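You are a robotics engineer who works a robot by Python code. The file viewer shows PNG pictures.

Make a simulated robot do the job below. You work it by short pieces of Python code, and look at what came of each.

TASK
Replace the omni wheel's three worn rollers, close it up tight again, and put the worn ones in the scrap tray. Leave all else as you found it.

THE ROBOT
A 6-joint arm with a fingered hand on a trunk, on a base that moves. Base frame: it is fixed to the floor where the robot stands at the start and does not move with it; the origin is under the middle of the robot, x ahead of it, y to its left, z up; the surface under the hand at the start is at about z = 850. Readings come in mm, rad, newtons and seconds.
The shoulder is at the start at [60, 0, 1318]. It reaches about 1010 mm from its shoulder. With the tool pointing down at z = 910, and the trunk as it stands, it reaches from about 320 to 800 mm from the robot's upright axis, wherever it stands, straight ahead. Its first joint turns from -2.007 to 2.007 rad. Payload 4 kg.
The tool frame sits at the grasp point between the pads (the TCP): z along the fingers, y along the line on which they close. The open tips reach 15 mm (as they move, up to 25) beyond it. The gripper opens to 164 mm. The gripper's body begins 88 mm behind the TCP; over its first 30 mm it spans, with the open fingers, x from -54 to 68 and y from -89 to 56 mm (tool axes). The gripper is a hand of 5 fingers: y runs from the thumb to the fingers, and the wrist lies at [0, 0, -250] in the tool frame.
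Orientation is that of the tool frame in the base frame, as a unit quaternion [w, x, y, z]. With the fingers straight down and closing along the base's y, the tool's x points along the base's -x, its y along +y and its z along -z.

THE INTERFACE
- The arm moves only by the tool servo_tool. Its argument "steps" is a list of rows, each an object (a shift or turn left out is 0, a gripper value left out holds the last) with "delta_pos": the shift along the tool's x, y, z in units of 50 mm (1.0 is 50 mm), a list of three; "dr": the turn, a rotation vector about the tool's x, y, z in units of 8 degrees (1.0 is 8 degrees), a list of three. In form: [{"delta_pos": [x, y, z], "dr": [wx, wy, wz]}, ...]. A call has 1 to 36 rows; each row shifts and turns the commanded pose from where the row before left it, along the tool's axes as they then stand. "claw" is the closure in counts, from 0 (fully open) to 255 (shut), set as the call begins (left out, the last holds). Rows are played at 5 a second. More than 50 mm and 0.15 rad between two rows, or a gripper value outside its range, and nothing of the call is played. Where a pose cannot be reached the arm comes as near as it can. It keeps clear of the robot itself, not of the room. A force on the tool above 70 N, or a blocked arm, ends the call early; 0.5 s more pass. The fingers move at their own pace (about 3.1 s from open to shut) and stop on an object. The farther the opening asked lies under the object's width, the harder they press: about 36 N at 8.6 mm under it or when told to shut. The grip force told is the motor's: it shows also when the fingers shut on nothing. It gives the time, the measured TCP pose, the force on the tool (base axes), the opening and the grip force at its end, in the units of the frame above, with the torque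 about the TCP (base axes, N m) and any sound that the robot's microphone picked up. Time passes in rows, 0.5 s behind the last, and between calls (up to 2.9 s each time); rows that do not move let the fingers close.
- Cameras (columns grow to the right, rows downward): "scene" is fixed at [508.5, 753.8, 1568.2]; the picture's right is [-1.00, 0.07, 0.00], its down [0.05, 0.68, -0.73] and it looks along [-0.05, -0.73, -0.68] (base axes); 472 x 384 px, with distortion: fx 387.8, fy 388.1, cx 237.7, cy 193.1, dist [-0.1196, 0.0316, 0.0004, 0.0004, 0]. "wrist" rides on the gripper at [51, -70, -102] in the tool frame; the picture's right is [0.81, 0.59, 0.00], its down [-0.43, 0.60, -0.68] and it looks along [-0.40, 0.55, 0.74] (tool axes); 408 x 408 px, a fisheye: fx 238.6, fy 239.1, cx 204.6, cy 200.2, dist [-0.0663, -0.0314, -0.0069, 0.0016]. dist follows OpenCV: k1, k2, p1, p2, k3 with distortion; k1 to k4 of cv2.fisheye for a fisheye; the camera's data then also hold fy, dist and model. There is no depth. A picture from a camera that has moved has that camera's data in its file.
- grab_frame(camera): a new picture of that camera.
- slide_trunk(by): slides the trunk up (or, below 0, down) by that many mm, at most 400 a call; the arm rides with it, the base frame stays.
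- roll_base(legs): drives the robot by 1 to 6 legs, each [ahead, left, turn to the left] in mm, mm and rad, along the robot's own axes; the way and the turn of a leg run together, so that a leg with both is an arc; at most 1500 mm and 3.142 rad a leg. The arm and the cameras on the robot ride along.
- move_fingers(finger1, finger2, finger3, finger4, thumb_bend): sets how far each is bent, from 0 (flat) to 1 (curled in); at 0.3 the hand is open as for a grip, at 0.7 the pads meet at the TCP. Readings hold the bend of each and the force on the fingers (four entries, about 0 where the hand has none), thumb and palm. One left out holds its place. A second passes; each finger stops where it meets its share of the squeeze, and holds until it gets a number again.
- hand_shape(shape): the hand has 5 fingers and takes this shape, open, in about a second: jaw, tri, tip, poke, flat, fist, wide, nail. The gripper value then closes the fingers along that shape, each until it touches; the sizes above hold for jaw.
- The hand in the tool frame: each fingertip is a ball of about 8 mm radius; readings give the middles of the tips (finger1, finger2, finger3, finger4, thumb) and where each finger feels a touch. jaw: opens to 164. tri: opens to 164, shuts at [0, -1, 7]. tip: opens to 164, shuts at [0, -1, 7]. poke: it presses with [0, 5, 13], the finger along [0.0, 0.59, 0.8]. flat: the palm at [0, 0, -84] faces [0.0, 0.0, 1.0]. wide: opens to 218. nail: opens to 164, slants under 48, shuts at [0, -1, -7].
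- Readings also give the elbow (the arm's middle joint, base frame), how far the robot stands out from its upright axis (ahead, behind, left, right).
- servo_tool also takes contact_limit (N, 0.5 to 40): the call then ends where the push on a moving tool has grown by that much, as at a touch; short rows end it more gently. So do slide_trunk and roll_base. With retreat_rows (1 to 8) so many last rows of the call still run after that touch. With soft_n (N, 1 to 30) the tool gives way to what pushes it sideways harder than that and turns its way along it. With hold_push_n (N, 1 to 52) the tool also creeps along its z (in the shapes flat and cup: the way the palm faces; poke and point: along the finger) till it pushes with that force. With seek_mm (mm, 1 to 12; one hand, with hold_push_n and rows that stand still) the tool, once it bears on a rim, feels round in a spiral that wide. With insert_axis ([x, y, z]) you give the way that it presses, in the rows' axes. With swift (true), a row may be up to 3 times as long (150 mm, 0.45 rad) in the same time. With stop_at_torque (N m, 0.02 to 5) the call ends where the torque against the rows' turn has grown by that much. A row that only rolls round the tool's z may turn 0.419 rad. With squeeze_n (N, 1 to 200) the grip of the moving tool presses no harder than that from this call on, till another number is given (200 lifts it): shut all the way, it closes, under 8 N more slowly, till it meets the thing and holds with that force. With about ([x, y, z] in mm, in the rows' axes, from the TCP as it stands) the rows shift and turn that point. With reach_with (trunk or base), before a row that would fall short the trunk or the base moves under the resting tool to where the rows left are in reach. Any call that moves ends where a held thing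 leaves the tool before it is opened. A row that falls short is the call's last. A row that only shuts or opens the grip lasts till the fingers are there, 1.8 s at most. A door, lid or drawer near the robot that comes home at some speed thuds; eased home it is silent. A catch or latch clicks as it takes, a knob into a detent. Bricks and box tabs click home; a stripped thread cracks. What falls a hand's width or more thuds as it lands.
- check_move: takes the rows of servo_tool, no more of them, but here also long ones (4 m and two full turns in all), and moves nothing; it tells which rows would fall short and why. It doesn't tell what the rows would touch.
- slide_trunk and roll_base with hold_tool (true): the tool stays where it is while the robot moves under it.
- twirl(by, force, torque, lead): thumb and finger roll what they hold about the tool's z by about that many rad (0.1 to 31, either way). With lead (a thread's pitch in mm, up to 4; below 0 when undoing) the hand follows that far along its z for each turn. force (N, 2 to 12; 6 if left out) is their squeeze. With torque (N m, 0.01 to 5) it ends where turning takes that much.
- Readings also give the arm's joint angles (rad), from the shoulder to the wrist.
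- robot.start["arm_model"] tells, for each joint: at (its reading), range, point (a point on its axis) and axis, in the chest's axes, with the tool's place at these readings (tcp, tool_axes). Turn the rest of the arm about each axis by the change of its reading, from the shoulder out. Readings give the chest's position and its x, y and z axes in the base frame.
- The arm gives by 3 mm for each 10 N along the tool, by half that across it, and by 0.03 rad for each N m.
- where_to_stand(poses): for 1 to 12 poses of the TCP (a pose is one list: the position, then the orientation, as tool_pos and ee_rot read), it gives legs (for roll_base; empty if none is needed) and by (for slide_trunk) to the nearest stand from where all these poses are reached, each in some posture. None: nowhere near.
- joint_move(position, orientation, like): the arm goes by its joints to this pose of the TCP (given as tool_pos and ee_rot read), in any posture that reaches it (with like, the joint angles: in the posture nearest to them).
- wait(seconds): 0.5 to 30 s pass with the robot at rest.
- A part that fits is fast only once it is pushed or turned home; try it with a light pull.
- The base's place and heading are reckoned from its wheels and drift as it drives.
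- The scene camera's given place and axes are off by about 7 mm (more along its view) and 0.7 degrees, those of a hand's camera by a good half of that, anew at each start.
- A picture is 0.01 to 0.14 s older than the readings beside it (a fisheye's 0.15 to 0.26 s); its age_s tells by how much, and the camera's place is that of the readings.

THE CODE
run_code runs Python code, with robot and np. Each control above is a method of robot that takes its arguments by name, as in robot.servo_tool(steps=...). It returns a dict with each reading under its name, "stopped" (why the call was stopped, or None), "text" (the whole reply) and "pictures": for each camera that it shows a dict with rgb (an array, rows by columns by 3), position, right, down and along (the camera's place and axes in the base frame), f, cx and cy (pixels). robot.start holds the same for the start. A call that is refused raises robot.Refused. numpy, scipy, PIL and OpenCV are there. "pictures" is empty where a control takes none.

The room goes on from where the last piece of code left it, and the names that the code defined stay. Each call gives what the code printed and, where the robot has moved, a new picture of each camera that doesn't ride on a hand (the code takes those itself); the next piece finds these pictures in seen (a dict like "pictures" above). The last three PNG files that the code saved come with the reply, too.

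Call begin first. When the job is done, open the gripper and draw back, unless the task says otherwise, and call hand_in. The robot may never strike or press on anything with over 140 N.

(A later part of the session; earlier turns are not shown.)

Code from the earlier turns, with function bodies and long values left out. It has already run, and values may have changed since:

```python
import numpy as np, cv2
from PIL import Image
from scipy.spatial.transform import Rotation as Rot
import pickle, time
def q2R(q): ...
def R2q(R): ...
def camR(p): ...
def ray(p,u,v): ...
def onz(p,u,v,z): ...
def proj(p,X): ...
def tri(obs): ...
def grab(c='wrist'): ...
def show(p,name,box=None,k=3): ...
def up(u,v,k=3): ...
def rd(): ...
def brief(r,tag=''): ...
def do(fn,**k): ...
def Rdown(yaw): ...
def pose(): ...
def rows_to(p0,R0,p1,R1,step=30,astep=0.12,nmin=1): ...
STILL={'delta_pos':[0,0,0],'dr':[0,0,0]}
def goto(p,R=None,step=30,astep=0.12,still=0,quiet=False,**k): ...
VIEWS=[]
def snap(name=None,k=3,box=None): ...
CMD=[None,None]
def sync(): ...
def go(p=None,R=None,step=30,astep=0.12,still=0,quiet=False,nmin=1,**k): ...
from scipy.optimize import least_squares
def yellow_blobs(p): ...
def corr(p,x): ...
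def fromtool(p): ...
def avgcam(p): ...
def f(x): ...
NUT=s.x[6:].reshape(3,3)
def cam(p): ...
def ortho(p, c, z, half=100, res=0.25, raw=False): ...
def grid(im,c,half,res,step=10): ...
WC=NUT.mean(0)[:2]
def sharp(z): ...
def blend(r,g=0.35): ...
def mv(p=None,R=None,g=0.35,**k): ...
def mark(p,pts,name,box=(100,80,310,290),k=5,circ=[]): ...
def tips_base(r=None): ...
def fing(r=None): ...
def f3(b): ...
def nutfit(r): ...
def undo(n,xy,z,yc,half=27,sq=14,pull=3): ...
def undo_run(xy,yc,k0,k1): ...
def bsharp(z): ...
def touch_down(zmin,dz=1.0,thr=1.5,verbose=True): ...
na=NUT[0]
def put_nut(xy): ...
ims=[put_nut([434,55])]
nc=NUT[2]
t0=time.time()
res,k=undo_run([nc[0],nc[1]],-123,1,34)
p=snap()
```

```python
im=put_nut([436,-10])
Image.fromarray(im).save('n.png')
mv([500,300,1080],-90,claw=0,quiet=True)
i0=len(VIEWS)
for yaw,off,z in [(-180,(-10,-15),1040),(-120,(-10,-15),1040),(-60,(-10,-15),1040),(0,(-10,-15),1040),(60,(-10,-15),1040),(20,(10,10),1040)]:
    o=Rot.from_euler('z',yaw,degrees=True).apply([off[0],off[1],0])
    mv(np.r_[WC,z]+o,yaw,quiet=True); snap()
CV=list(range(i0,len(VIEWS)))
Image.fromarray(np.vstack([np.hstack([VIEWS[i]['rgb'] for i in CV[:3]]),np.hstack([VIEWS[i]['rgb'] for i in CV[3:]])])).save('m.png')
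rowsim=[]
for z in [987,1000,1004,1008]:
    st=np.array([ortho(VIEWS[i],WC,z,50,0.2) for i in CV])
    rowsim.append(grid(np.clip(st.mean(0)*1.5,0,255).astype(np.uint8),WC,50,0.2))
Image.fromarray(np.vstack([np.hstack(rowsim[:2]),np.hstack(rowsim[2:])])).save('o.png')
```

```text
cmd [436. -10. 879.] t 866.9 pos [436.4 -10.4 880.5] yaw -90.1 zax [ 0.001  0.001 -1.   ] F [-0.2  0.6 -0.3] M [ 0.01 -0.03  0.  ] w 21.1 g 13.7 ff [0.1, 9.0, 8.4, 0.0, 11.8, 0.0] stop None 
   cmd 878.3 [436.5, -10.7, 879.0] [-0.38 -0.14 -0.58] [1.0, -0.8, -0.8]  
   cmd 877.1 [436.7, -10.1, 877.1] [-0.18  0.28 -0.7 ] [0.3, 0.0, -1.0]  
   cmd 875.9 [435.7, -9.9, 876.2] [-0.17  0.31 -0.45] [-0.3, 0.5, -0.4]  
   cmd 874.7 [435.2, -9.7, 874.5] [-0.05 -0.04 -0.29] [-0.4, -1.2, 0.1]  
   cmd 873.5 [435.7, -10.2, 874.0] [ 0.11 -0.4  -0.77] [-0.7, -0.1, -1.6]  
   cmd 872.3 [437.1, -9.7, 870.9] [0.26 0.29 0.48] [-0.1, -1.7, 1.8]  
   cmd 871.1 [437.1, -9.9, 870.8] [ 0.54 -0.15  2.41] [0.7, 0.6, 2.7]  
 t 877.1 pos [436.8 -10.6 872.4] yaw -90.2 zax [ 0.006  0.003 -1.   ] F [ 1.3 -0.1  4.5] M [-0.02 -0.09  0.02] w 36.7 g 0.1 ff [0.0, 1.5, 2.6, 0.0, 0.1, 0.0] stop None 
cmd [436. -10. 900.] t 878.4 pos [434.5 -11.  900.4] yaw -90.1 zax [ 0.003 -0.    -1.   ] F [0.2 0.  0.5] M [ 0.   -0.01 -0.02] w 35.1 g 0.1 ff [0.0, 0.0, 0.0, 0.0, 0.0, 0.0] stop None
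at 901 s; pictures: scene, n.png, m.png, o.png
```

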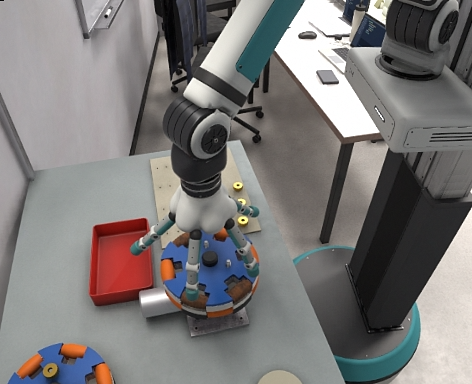

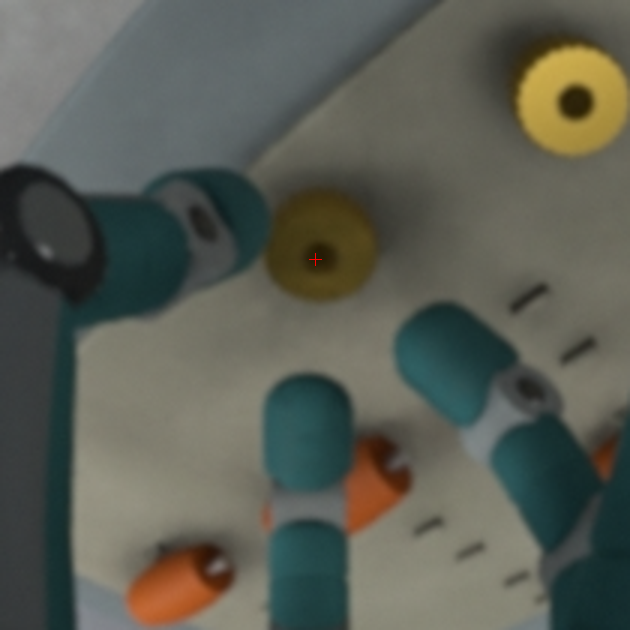

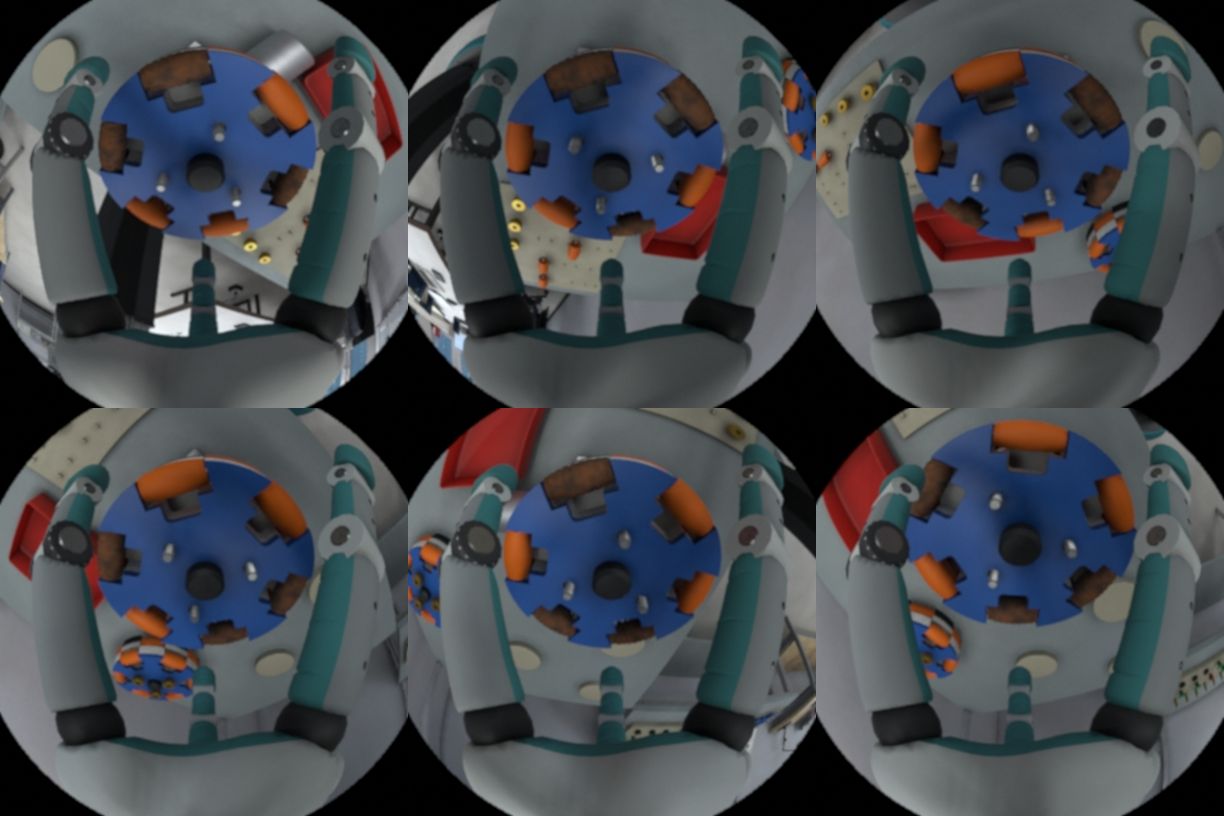

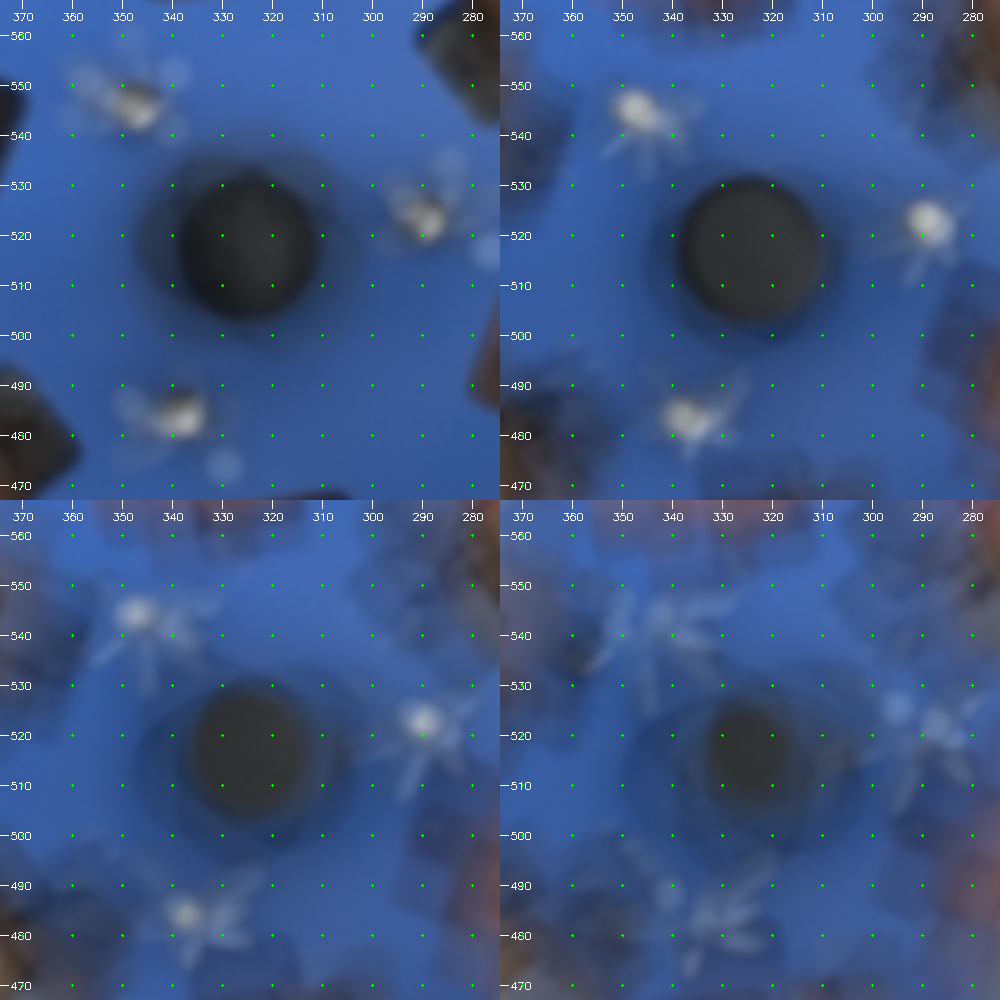

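```python
KN=np.array([517.1,324.5])
mv([KN[0],KN[1],1040],-51,claw=196,quiet=True)
mv([KN[0],KN[1],1020],-51,step=8,quiet=True)
mv([KN[0],KN[1],1006],-51,step=4,still=1)
r=do('servo_tool',steps=[STILL]*5,claw=240,squeeze_n=25); brief(r); fing(); print(nutfit(r))
pc0=snap(); COV_GRASP=(pc0['tp'].copy(),pc0['tq'].copy())
for z in [1008,1010,1013,1017,1021,1026]:
    r=go([KN[0],KN[1],z],None,still=2,quiet=True); print(z,r['tool_pos'],r['mean force'],r['moment'],r['gripper_width'],r['stopped'],r.get('sound',''))
    if abs(r['mean force'][2])>8 or r['stopped']: break
pc1=snap()
Image.fromarray(np.hstack([pc0['rgb'],pc1['rgb']])).resize((1632,816),Image.BICUBIC).save('m.png')
show(grab('scene'),'s.png',(140,200,290,340),7)
```

```text
cmd [ 517.1  324.5 1006. ] t 905.4 pos [ 517.2  325.3 1006.3] yaw -51.2 zax [ 0.002  0.004 -1.   ] F [-0.2  0.1  0.3] M [ 0.   -0.03  0.  ] w 37.8 g 0.1 ff [0.1, 0.1, 0.0, 0.1, 0.0, 0.0] stop None 
 t 907.3 pos [ 517.9  325.4 1004.7] yaw -51.2 zax [ 0.002  0.004 -1.   ] F [-0.4 -1.7  0.7] M [-0.01 -0.02 -0.02] w 25.6 g 17.3 ff [0.0, 8.6, 10.6, 0.1, 16.8, 0.0] stop None 
   bend [0.25, 0.64, 0.64, 0.18, 0.64] tips [[91.5, -28.8, 4.9], [11.3, 16.1, 6.2], [-11.5, 15.6, 7.2], [-97.9, -32.3, 0.9], [0.1, -20.0, 6.1]] touch [None, [9.6, 11.7, 5.6], [-7.8, 12.3, 7.0], None, [-0.5, -14.6, 5.9]]
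(array([ 0.25329305, -0.26016294]), np.float64(19.740432262815798))
1008 [517.8, 325.2, 1005.1] [0.65, -1.05, -3.96] [-0.03, -0.01, -0.03] 25.2 None 
1010 [517.0, 325.0, 1009.6] [0.12, 0.01, -0.11] [-0.02, 0.01, 0.0] 25.9 None 
1013 [518.0, 325.5, 1012.9] [-0.25, 0.08, -0.32] [0.03, -0.02, -0.05] 25.9 None 
1017 [517.1, 324.3, 1016.5] [0.12, 0.26, 0.23] [0.01, -0.02, -0.01] 25.9 None 
1021 [518.0, 324.8, 1021.1] [0.06, 0.02, -0.25] [0.02, -0.03, 0.0] 25.9 None 
1026 [517.5, 324.6, 1025.5] [-0.01, -0.06, 0.54] [-0.01, 0.02, -0.03] 25.9 None
at 913 s; pictures: scene, m.png, s.png
```

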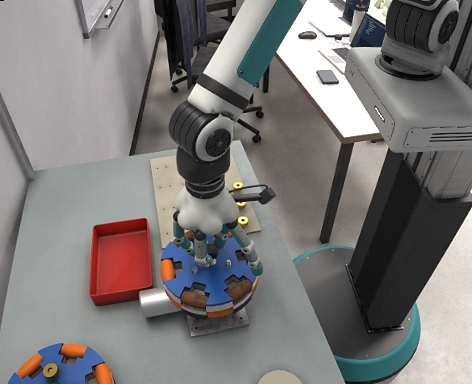

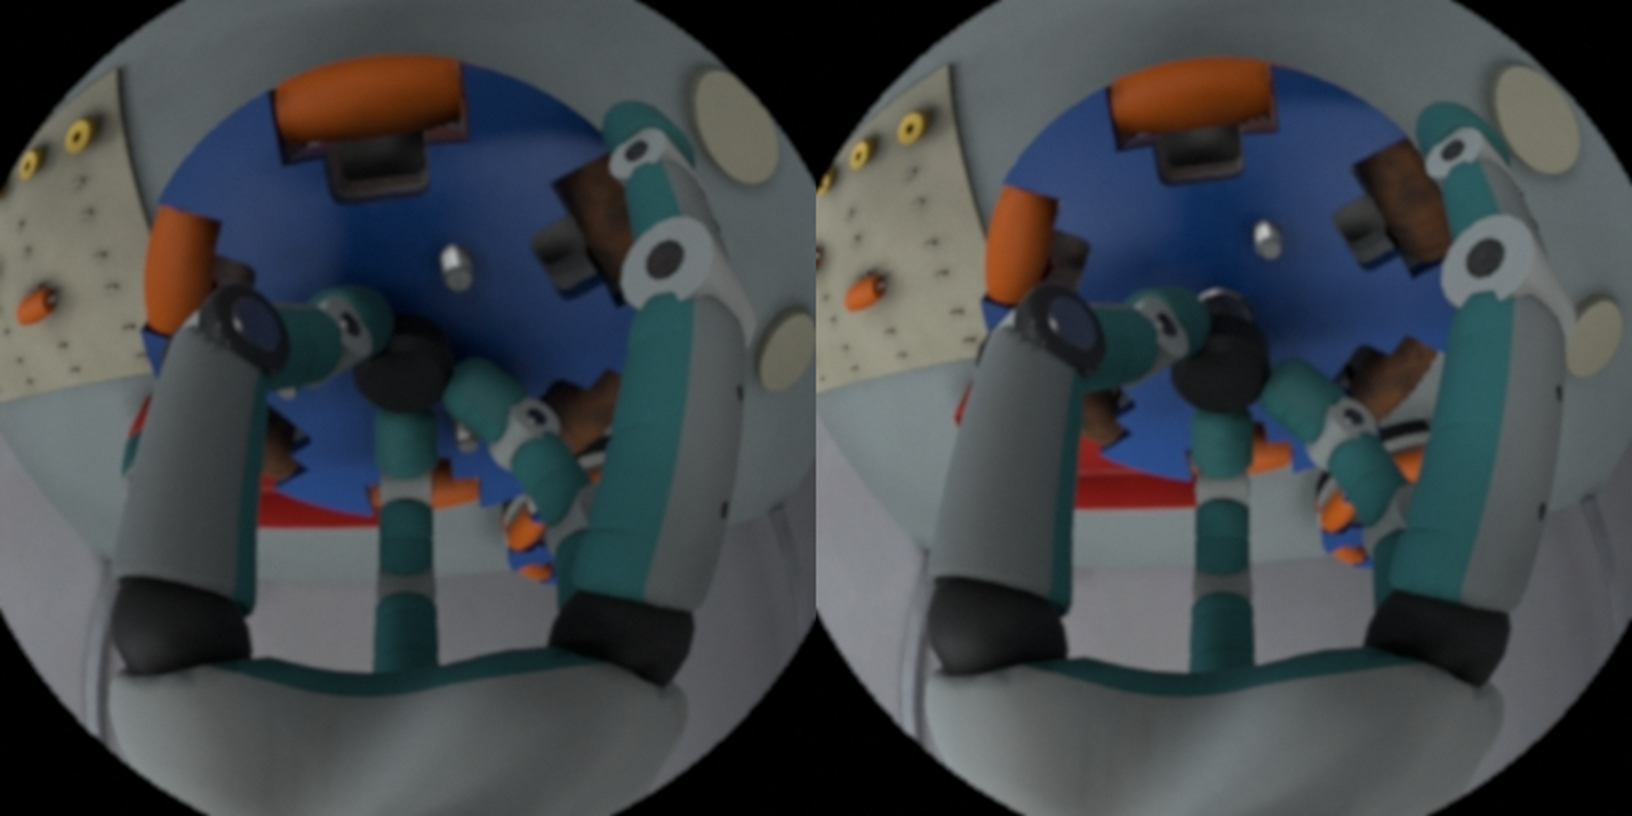

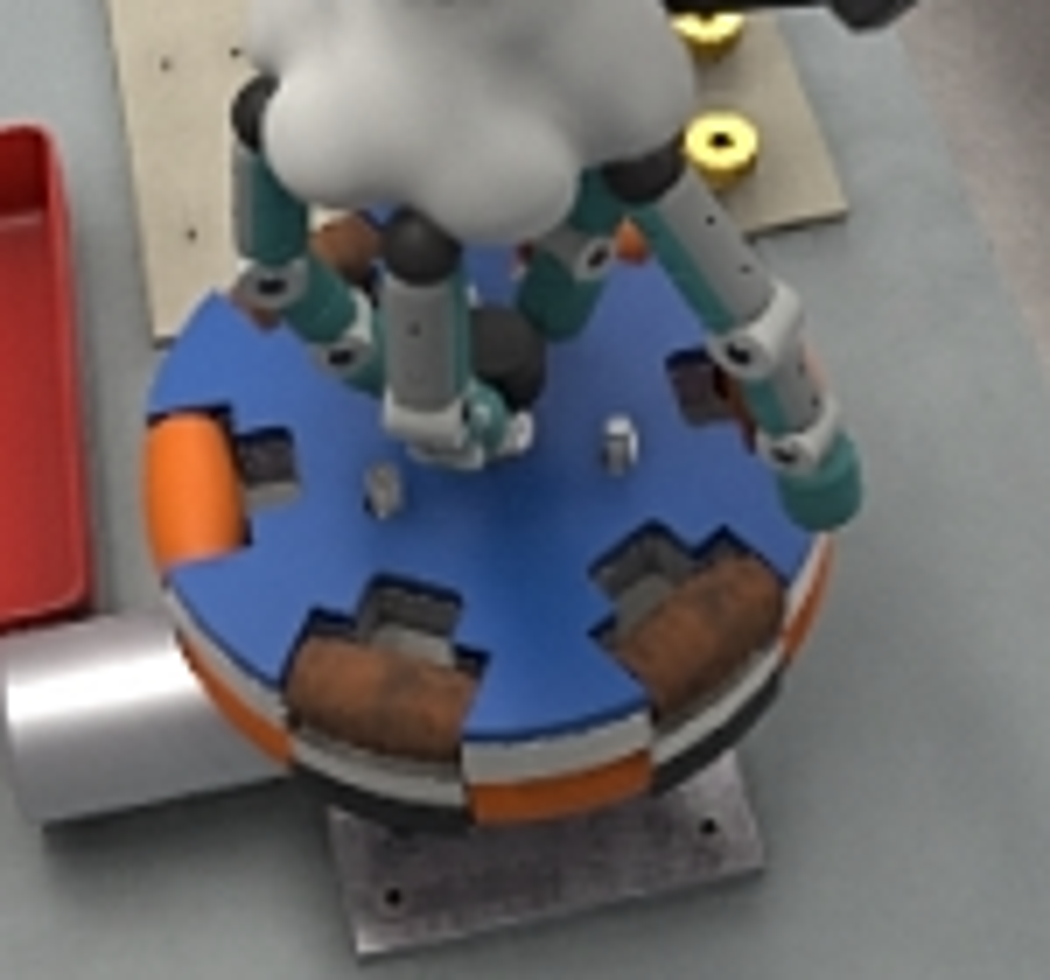

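```python
mv([KN[0],KN[1],1050],None,step=8); fing()
p=snap(); ims=[mark(p,[[KN[0],KN[1],987]],None,k=4)]
o=Rot.from_euler('z',-51,degrees=True).apply([25,35,0])
mv(np.r_[KN,1050]+o,None)
p=snap(); ims.append(mark(p,[[KN[0],KN[1],987]],None,k=4,box=(100,0,310,210)))
Image.fromarray(np.hstack(ims)).save('m.png')
mv([490,220,1070],None)
show(grab('scene'),'s.png',(140,170,290,320),7)
```

```text
cmd [ 517.1  324.5 1050. ] t 914.5 pos [ 515.5  325.6 1049.9] yaw -51.2 zax [ 0.003  0.005 -1.   ] F [-0.4  0.  -0.6] M [-0.04 -0.03  0.02] w 25.9 g 17.2 ff [0.0, 9.3, 10.7, 0.0, 16.8, 0.1] stop None 
   bend [0.27, 0.64, 0.64, 0.28, 0.63] tips [[88.3, -29.0, 5.1], [12.1, 16.8, 6.6], [-11.5, 15.6, 7.2], [-88.2, -29.2, 5.2], [0.1, -20.0, 6.1]] touch [None, [9.2, 11.8, 6.2], [-7.8, 12.4, 7.1], None, [-0.4, -15.0, 6.2]]
cmd [ 560.   327.1 1050. ] t 915.9 pos [ 558.7  327.6 1049.1] yaw -51.1 zax [ 0.003  0.005 -1.   ] F [ 0.4 -0.2  0.2] M [ 0.   -0.02  0.03] w 25.9 g 17.8 ff [0.0, 9.2, 10.6, 0.0, 16.8, 0.0] stop None 
cmd [ 490.  220. 1070.] t 917.9 pos [ 491.6  219.5 1072. ] yaw -51.1 zax [ 0.003  0.005 -1.   ] F [0.3 0.1 0.1] M [ 0.    0.02 -0.04] w 26.0 g 17.9 ff [0.1, 8.8, 10.9, 0.0, 16.7, 0.0] stop None
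at 918 s; pictures: scene, m.png, s.png
```

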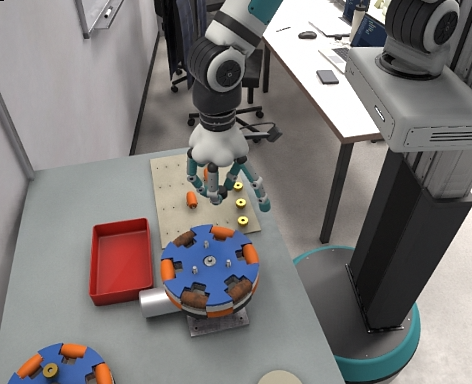

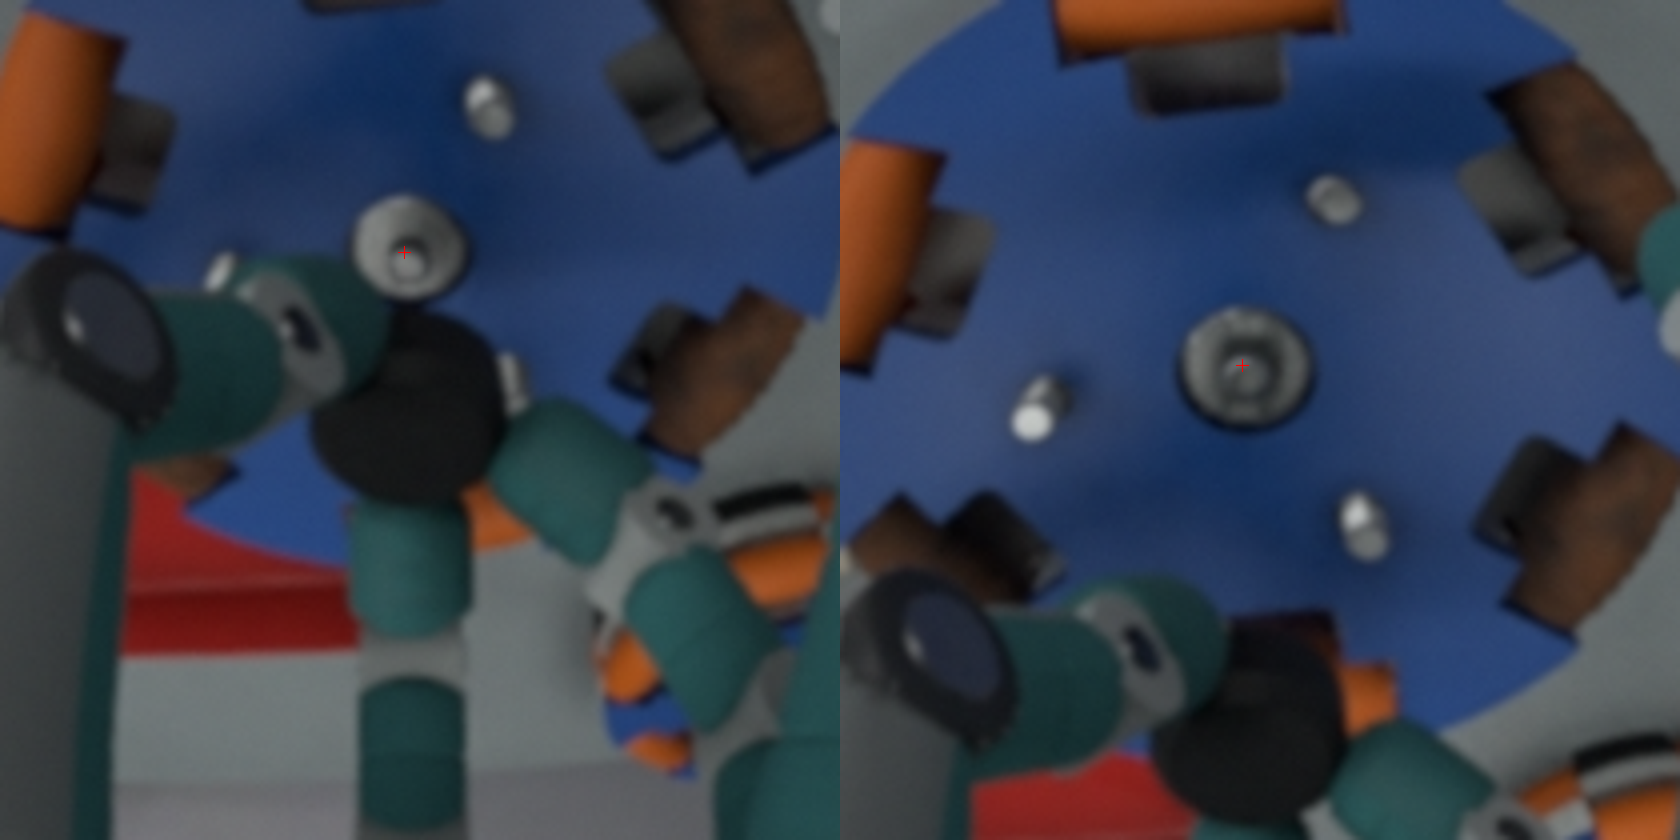

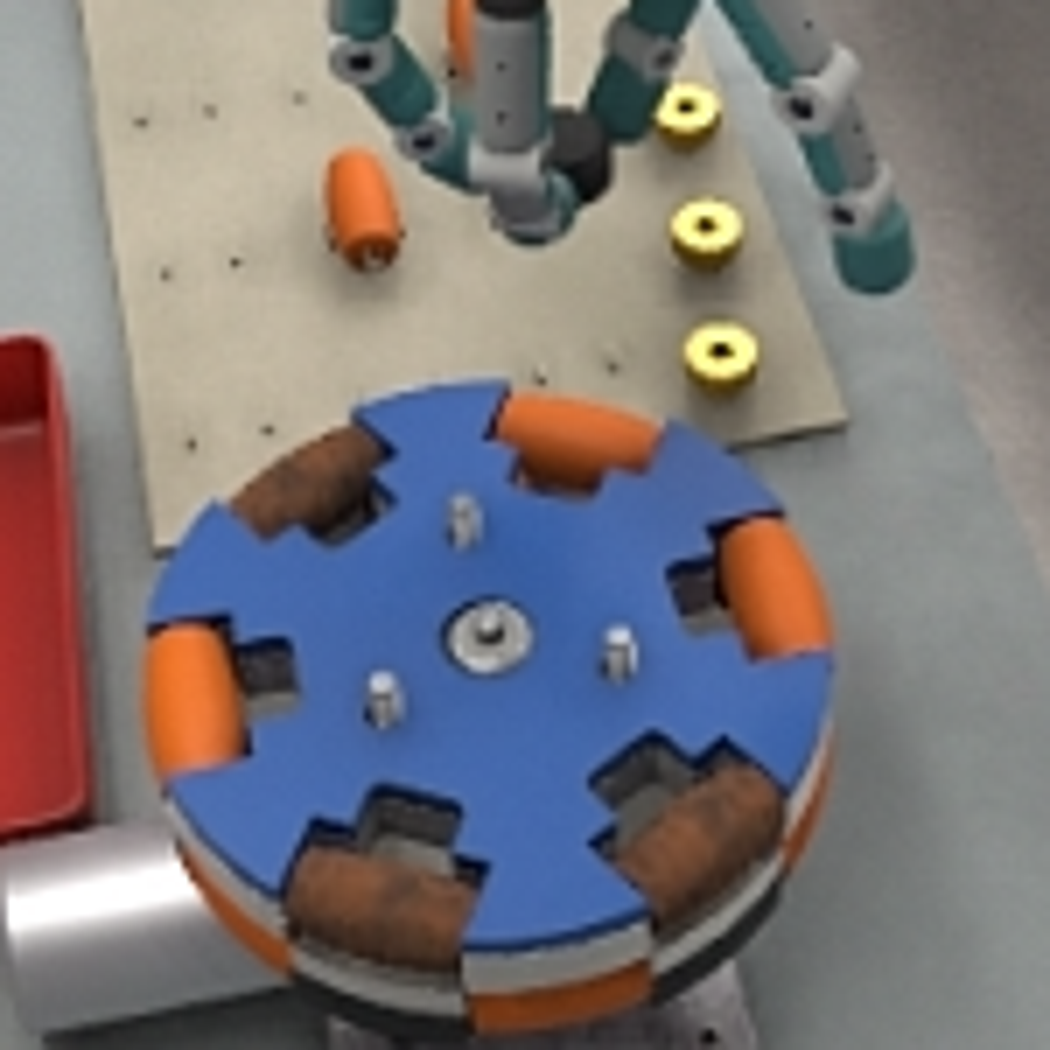

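```python
def put_small(xy,z0=881,claw=195):
    mv([xy[0],xy[1],1065],-90,step=20,quiet=True)
    mv([xy[0],xy[1],900],-90,step=20,quiet=True)
    mv([xy[0],xy[1],z0],-90,step=6)
    touch_down(866,1.0,0.8)
    go(CMD[0]+[0,0,1.0],None,quiet=True)
    r=do('servo_tool',steps=[STILL]*5,claw=claw); brief(r)
    mv([xy[0],xy[1],900],None,step=8)
    p=snap(); im=mark(p,[[xy[0],xy[1],869]],None,k=4)
    return im
im=put_small([446,-75]); Image.fromarray(im).save('n.png')
mv([446,-75,1060],None)
```

```text
cmd [446. -75. 881.] t 925.8 pos [446.1 -74.9 882.5] yaw -89.8 zax [ 0.001  0.004 -1.   ] F [0.1 0.7 0. ] M [-0.01 -0.01  0.01] w 26.0 g 17.5 ff [0.0, 9.5, 9.9, 0.1, 16.4, 0.0] stop None 
   cmd 880.5 [447.1, -75.5, 879.6] [ 0.24  0.1  -0.25] [0.2, 0.3, 0.5]  
   cmd 879.5 [447.3, -75.7, 879.7] [-0.21 -0.35 -0.09] [0.8, 1.6, 0.3]  
   cmd 878.5 [447.5, -75.9, 878.6] [ 0.41  0.05 -0.17] [0.7, -1.1, 1.0]  
   cmd 877.5 [447.0, -75.7, 878.5] [0.2  0.16 0.34] [-0.3, 0.3, 0.3]  
   cmd 876.5 [447.2, -74.2, 876.5] [0.02 0.16 0.  ] [-0.1, 0.0, -0.6]  
   cmd 875.5 [446.7, -74.8, 876.5] [-0.32  0.17  0.42] [0.4, -0.2, 0.5]  
   cmd 874.5 [446.1, -75.3, 875.1] [0.19 0.17 0.3 ] [0.8, 0.0, 0.5]  
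   cmd 873.5 [446.6, -74.2, 873.0] [-0.01  0.57 -0.28] [0.4, -0.3, -0.3]  
   cmd 872.5 [447.1, -76.1, 872.3] [-0.43 -0.3  -0.09] [-0.7, 0.0, 0.4]  
   cmd 871.5 [446.9, -74.2, 871.8] [-0.6   0.01  2.12] [-0.1, 0.0, 3.3]  
 t 935.6 pos [446.7 -74.7 872.1] yaw -89.8 zax [ 0.001  0.004 -1.   ] F [ 0.2  0.4 -0.5] M [-0.01  0.02  0.  ] w 38.3 g 0.1 ff [0.0, 0.0, 0.0, 0.0, 0.0, 0.0] stop None 
cmd [446. -75. 900.] t 936.9 pos [447.2 -73.6 900.2] yaw -89.8 zax [ 0.001  0.004 -1.   ] F [ 0.7 -0.3 -0.8] M [0.01 0.01 0.01] w 38.3 g 0.1 ff [0.1, 0.0, 0.0, 0.1, 0.0, 0.0] stop None 
cmd [ 446.  -75. 1060.] t 939.2 pos [ 446.8  -73.9 1061. ] yaw -89.8 zax [ 0.001  0.004 -1.   ] F [-0.1 -0.6 -0.8] M [ 0.02 -0.01  0.01] w 38.3 g 0.1 ff [0.0, 0.0, 0.0, 0.0, 0.0, 0.1] stop None
at 939 s; pictures: scene, n.png
```

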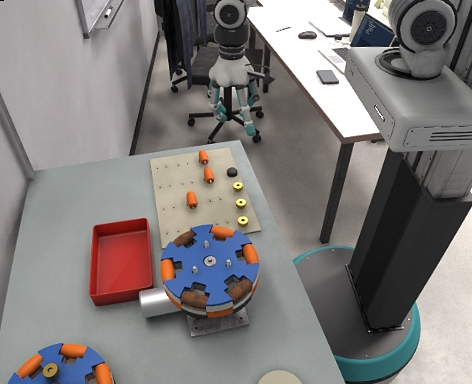

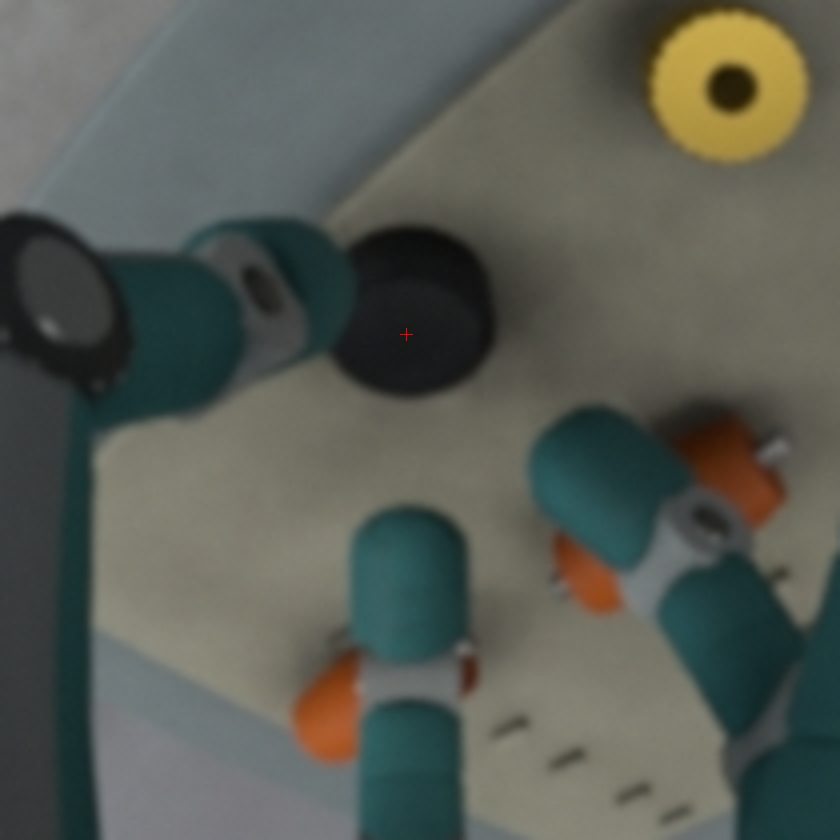

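```python
mv([520,330,1130],-90,quiet=True)
r=do('hand_shape',shape='wide'); print(r['gripper_width']); fing()
def polar(r):
    T=np.array(r['fingertips']); return ' | '.join('%.1f %.1f %.1f'%(np.hypot(t[0],t[1]),np.degrees(np.arctan2(t[1],t[0])),t[2]) for t in T)
for c in [0,20,40,60,80]:
    r=do('servo_tool',steps=[STILL]*4,claw=c); print('claw',c,r['gripper_width'],r['bend'],polar(r))
r=do('servo_tool',steps=[STILL]*4,claw=0)
FT={}
for b in [0,0.05,0.1,0.15,0.2,0.25,0.3,0.35,0.4,0.3,0.2]:
    r=do('move_fingers',finger1=0,finger2=b,finger3=b,finger4=0,thumb_bend=b); r=do('wait',seconds=0.5); print('bend',b,r['gripper_width'],r['bend'],polar(r))
show(grab('scene'),'s.png',(120,90,300,270),6)
```

```text
179.4
   bend [0.07, 0.04, 0.03, 0.0, 0.33] tips [[109.0, -35.3, -6.7], [69.4, 93.5, -10.1], [-68.0, 95.0, -9.8], [-112.9, -36.2, -11.5], [0.1, -109.6, -6.2]] touch None
claw 0 217.2 [0.07, 0.0, 0.0, 0.0, 0.0] 114.6 -17.9 -6.7 | 118.1 53.8 -11.1 | 118.8 125.6 -11.3 | 118.6 -162.2 -11.5 | 115.5 -89.8 -12.9
claw 20 201.7 [0.16, 0.15, 0.15, 0.15, 0.02] 108.4 -17.6 -3.9 | 109.4 53.7 -5.1 | 108.1 126.1 -5.4 | 108.2 -161.4 -6.1 | 109.7 -90.1 -5.4
claw 40 183.3 [0.22, 0.23, 0.23, 0.23, 0.13] 99.8 -18.2 0.9 | 99.8 53.7 1.1 | 99.8 125.4 1.1 | 99.9 -162.2 0.9 | 98.7 -90.1 1.7
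claw 60 165.6 [0.29, 0.29, 0.29, 0.29, 0.3] 91.3 -18.3 6.4 | 91.2 53.7 5.2 | 91.9 126.1 5.9 | 91.3 -162.3 5.9 | 91.3 -89.7 7.0
claw 80 149.1 [0.34, 0.34, 0.34, 0.33, 0.34] 83.5 -18.3 7.3 | 82.9 54.7 6.1 | 83.0 126.4 6.7 | 83.3 -161.5 6.2 | 83.4 -90.1 6.5
bend 0 123.1 [0.07, 0.04, 0.0, 0.0, 0.0] 116.6 -18.1 -10.3 | 116.8 53.6 -9.8 | 117.4 126.2 -10.0 | 117.3 -162.4 -9.7 | 119.1 -90.0 -13.5
bend 0.05 122.4 [0.07, 0.04, 0.0, 0.0, 0.0] 116.6 -18.1 -10.3 | 116.8 53.6 -9.8 | 117.4 126.2 -10.0 | 117.3 -162.4 -9.7 | 118.3 -89.9 -11.7
bend 0.1 120.4 [0.07, 0.1, 0.1, 0.0, 0.0] 116.6 -18.1 -10.3 | 114.0 53.7 -8.6 | 114.6 126.0 -8.3 | 117.3 -162.4 -9.7 | 114.1 -89.9 -8.3
bend 0.15 117.1 [0.07, 0.15, 0.15, 0.0, 0.0] 116.6 -18.1 -10.3 | 109.0 53.8 -4.2 | 109.1 126.2 -4.3 | 117.3 -162.4 -9.7 | 108.8 -90.1 -4.5
bend 0.2 114.1 [0.07, 0.2, 0.2, 0.0, 0.0] 116.6 -18.1 -10.3 | 102.2 54.2 0.3 | 102.2 125.8 -1.3 | 117.3 -162.4 -9.7 | 101.5 -89.9 -0.2
bend 0.25 111.5 [0.07, 0.25, 0.25, 0.0, 0.26] 116.6 -18.1 -10.3 | 97.1 54.3 3.3 | 95.8 126.1 2.4 | 117.3 -162.4 -9.7 | 95.5 -89.8 4.5
bend 0.3 109.1 [0.07, 0.3, 0.3, 0.0, 0.3] 116.6 -18.1 -10.3 | 90.2 54.2 5.4 | 90.2 125.8 5.9 | 117.3 -162.4 -9.7 | 90.3 -89.7 5.3
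bend 0.35 105.0 [0.07, 0.35, 0.35, 0.0, 0.35] 116.6 -18.1 -10.3 | 79.8 53.4 5.4 | 79.4 126.8 6.3 | 117.3 -162.4 -9.7 | 80.5 -89.6 6.0
bend 0.4 101.4 [0.07, 0.4, 0.4, 0.0, 0.4] 116.6 -18.1 -10.3 | 70.0 54.4 6.5 | 69.1 126.0 7.3 | 117.3 -162.4 -9.7 | 68.8 -90.3 7.1
bend 0.3 109.2 [0.07, 0.29, 0.3, 0.0, 0.3] 116.6 -18.1 -10.3 | 89.8 53.4 6.0 | 90.6 126.0 6.7 | 117.3 -162.4 -9.7 | 90.1 -90.1 5.9
bend 0.2 114.5 [0.07, 0.2, 0.19, 0.0, 0.0] 116.6 -18.1 -10.3 | 102.4 54.2 -0.6 | 103.0 126.4 0.5 | 117.3 -162.4 -9.7 | 102.6 -90.0 0.3
at 970 s; pictures: scene, s.png
```

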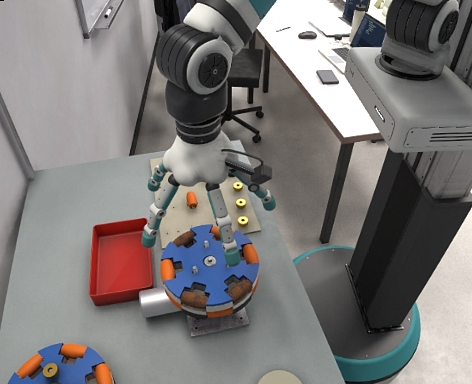

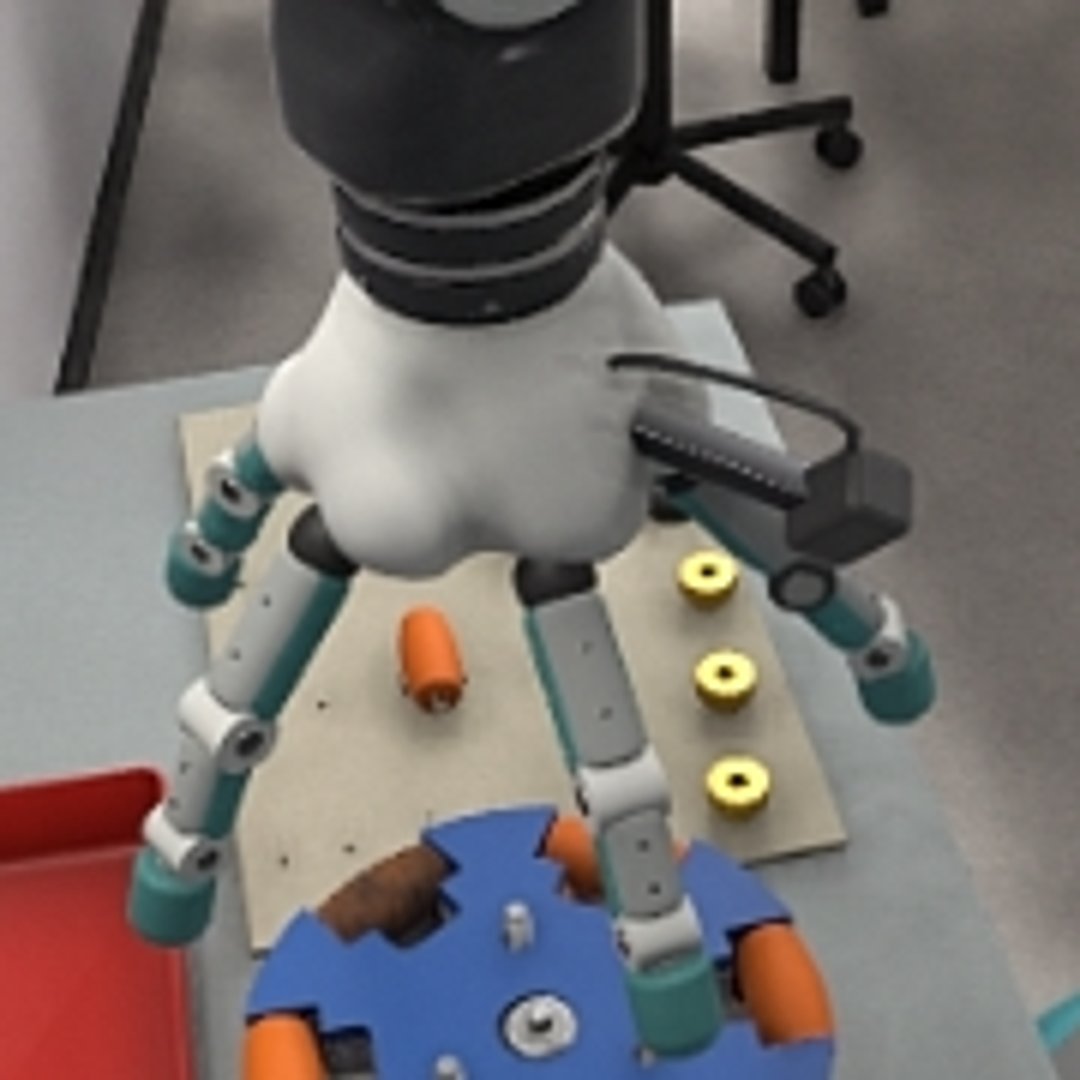

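```python
ps=grab('scene')
def onplane(p,u,v,P0,n):
    d=ray(p,u,v); o=np.array(p['position']); return o+d*((np.array(P0)-o)@n)/(d@n)
for nm,(u,v) in dict(pip=(803,587),dip=(880,659),tip=(897,692)).items():
    print(nm,onplane(ps,120+(u+.5)/6-.5,90+(v+.5)/6-.5,[520,330,0],np.array([0,1.,0])))
do('hand_shape',shape='jaw')
mv([420,540,1100],-90,quiet=True)
i0=len(VIEWS)
for P,yaw in [([425,545,960],-90),([390,570,930],-120),([395,525,930],0)]:
    mv(P,yaw,quiet=True); snap()
PV=list(range(i0,len(VIEWS)))
ims=[]
for z in [853,858,863]:
    st=np.array([ortho(VIEWS[i],[408,538],z,60,0.3) for i in PV])
    ims.append(grid(np.clip(st.mean(0)*1.3,0,255).astype(np.uint8),[408,538],60,0.3))
Image.fromarray(np.vstack([np.hstack([VIEWS[i]['rgb'][4:404,4:404] for i in PV]),np.hstack(ims)])).save('m.png')
brief(rd())
```

```text
pip [ 453.59545815  330.         1178.92658242]
dip [ 432.99318102  330.         1152.55627322]
tip [ 427.90116834  330.         1140.22370563]
 t 982.1 pos [395.3 525.2 929.1] yaw -0.0 zax [ 0.     0.002 -1.   ] F [ 0.1 -0.1  0.6] M [ 0.   -0.04 -0.01] w 163.8 g 0.1 ff [0.1, 0.0, 0.1, 0.0, 0.0, 0.0] stop None
at 982 s; pictures: scene, m.png
```

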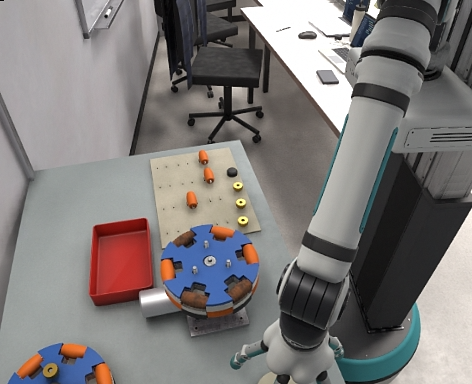

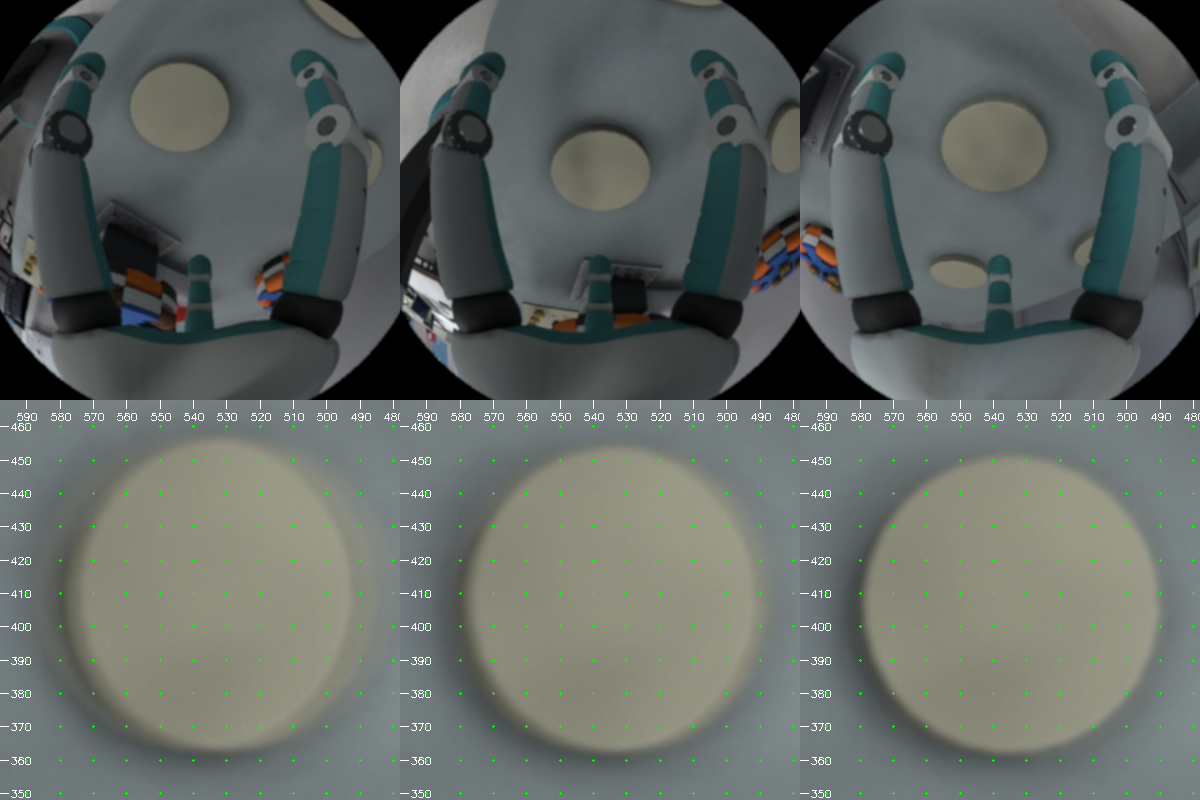

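```python
PAD=np.array([406.7,534.5,863])
mv([410,530,1090],-60,quiet=True)
TB=np.array([0,0.05,0.1,0.15,0.2,0.25,0.3,0.35,0.4]); TR=np.array([118.5,117.3,114.2,109,102.3,96.2,90.2,80,69.3]); TZ=np.array([-11,-10,-8.4,-4.4,-0.3,3.3,5.7,6,7])
ANG=np.radians([-18,54,126,198,270])
def tip_tool(i,b):
    r=np.interp(b,TB,TR); return np.array([r*np.cos(ANG[i]),r*np.sin(ANG[i]),np.interp(b,TB,TZ)])
def solve_cover(L,sg=1,a=9,Rc=100,zc=985,c=KN):
    # thumb at L-sg*a; the others at L+sg*119, L+sg*(180+a)
    angs={4:L-sg*a}
    # base angle of finger2 = thumb-144, finger3 = thumb+144
    if sg>0: angs[2]=L+119; angs[1]=L+180+a
    else: angs[1]=L-119; angs[2]=L-180-a
    tg={i:np.r_[c+Rc*np.array([np.cos(np.radians(t)),np.sin(np.radians(t))]),zc] for i,t in angs.items()}
    def F(x):
        R=Rot.from_rotvec([x[3],x[4],0]).as_matrix()@Rdown(x[5])
        return np.concatenate([x[:3]+R@tip_tool(i,x[6+k])-tg[i] for k,i in enumerate((1,2,4))])
    s=least_squares(F,np.r_[c,zc,0,0,L-sg*18-270,0.2,0.2,0.2]); x=s.x
    R=Rot.from_rotvec([x[3],x[4],0]).as_matrix()@Rdown(x[5])
    return x,R,s.cost
for L,sg in [(219,1),(219,-1)]:
    x,R,cst=solve_cover(L,sg); print(L,sg,np.round(x[:3],1),np.round(np.degrees(x[3:5]),1),round(x[5],1),np.round(x[6:],3),cst)
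    for i in range(5):
        for b in ([0] if i in (0,3) else [0,x[6+(1,2,4).index(i)]]):
            P=x[:3]+R@tip_tool(i,b); d=P[:2]-KN; print('   ',i,round(b,2),'r %.1f ang %.1f z %.1f'%(np.hypot(*d),np.degrees(np.arctan2(d[1],d[0]))%360,P[2]))
```

```text
219 1 [525.8 310.4 986.2] [-3.8 -2.1] -69.4 [0.173 0.315 0.204] 3.2311742677852644e-26
    0 0 r 102.6 ang 129.7 z 988.3
    1 0 r 112.7 ang 49.3 z 993.1
    1 0.17 r 100.0 ang 48.0 z 985.0
    2 0 r 130.3 ang 340.0 z 1003.4
    2 0.32 r 100.0 ang 338.0 z 985.0
    3 0 r 132.2 ang 275.9 z 1005.1
    4 0 r 116.5 ang 208.3 z 995.8
    4 0.2 r 100.0 ang 210.0 z 985.0
219 -1 [505.1 335.9 986.2] [2.9 3.2] -32.6 [0.315 0.173 0.204] 5.00832011506716e-26
    0 0 r 132.2 ang 162.1 z 1005.1
    1 0 r 130.3 ang 98.0 z 1003.4
    1 0.32 r 100.0 ang 100.0 z 985.0
    2 0 r 112.7 ang 28.7 z 993.1
    2 0.17 r 100.0 ang 30.0 z 985.0
    3 0 r 102.6 ang 308.3 z 988.3
    4 0 r 116.5 ang 229.7 z 995.8
    4 0.2 r 100.0 ang 228.0 z 985.0
at 984 s; pictures: scene
```

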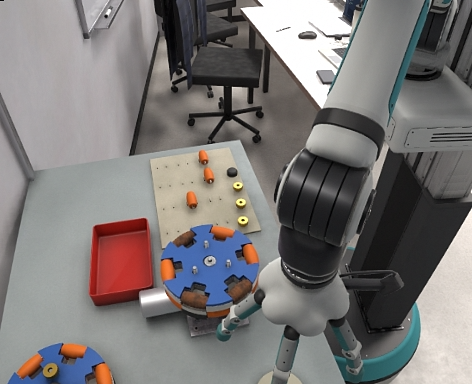

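```python
xg,RG,_=solve_cover(219,1,9,100.5,984); PG=xg[:3].copy(); BG=xg[6:].copy(); print(PG,BG)
mv([PG[0],PG[1],1090],RG,quiet=True)
do('hand_shape',shape='wide'); do('servo_tool',steps=[STILL]*4,claw=0,squeeze_n=12)
def fset(b): 
    r=do('move_fingers',finger1=0,finger2=float(b[0]),finger3=float(b[1]),finger4=0,thumb_bend=float(b[2])); return r
def rel(r=None,c=None):
    c=KN if c is None else c
    tb=tips_base(r); print('   ',' | '.join('r%.1f a%.1f z%.1f'%(np.hypot(*(P[:2]-c[:2])),np.degrees(np.arctan2(P[1]-c[1],P[0]-c[0]))%360,P[2]) for P in tb))
fset(BG-0.065); fset(BG-0.065)
mv(PG+[0,0,40],RG,step=15); rel()
mv(PG+[0,0,15],RG,step=6); rel()
mv(PG+[0,0,6],RG,step=3); rel()
mv(PG,RG,step=2,still=2); rel()
p=snap('w.png'); show(grab('scene'),'s.png',(130,170,300,330),6)
```

```text
[525.83049728 310.29026786 984.94465386] [0.16944587 0.3134418  0.19979798]
cmd [ 525.8  310.3 1024.9] t 991.9 pos [ 524.8  310.5 1023.9] yaw -69.1 zax [ 0.036 -0.064 -0.997] F [-0.3  0.2  0.1] M [0.03 0.01 0.  ] w 117.2 g 0.0 ff [0.1, 0.0, 0.0, 0.0, 0.1, 0.0] stop None 
    r100.9 a130.8 z1026.4 | r107.5 a49.8 z1027.4 | r110.1 a339.1 z1025.8 | r131.6 a275.2 z1043.0 | r108.0 a209.2 z1028.5
cmd [525.8 310.3 999.9] t 993.3 pos [ 525.2  310.5 1000.6] yaw -69.5 zax [ 0.038 -0.068 -0.997] F [-0.3  0.1  0.5] M [ 0.02 -0.01 -0.03] w 117.2 g 0.1 ff [0.0, 0.0, 0.0, 0.0, 0.0, 0.0] stop None 
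    r100.7 a130.2 z1002.6 | r107.9 a49.3 z1003.9 | r110.5 a338.8 z1002.8 | r131.5 a275.0 z1020.1 | r107.5 a208.9 z1005.1
cmd [525.8 310.3 990.9] t 994.4 pos [525.7 311.  991.4] yaw -69.5 zax [ 0.038 -0.068 -0.997] F [-0.8  0.4 -0.4] M [-0.02  0.02  0.  ] w 117.2 g 0.1 ff [0.0, 0.0, 0.0, 0.0, 0.1, 0.1] stop None 
    r100.7 a129.8 z993.4 | r108.6 a49.2 z994.7 | r110.8 a339.2 z993.6 | r131.0 a275.3 z1010.9 | r106.8 a208.8 z995.9
cmd [525.8 310.3 984.9] t 995.7 pos [524.9 310.4 984.7] yaw -69.5 zax [ 0.039 -0.071 -0.997] F [ 0.1 -0.9  0.2] M [0.03 0.   0.01] w 117.2 g 0.0 ff [0.0, 0.0, 0.0, 0.0, 0.0, 0.0] stop None 
    r100.8 a130.4 z986.4 | r107.6 a49.3 z987.8 | r110.2 a338.7 z987.0 | r131.5 a274.9 z1004.5 | r107.8 a208.8 z989.2
at 996 s; pictures: scene, w.png, s.png
```

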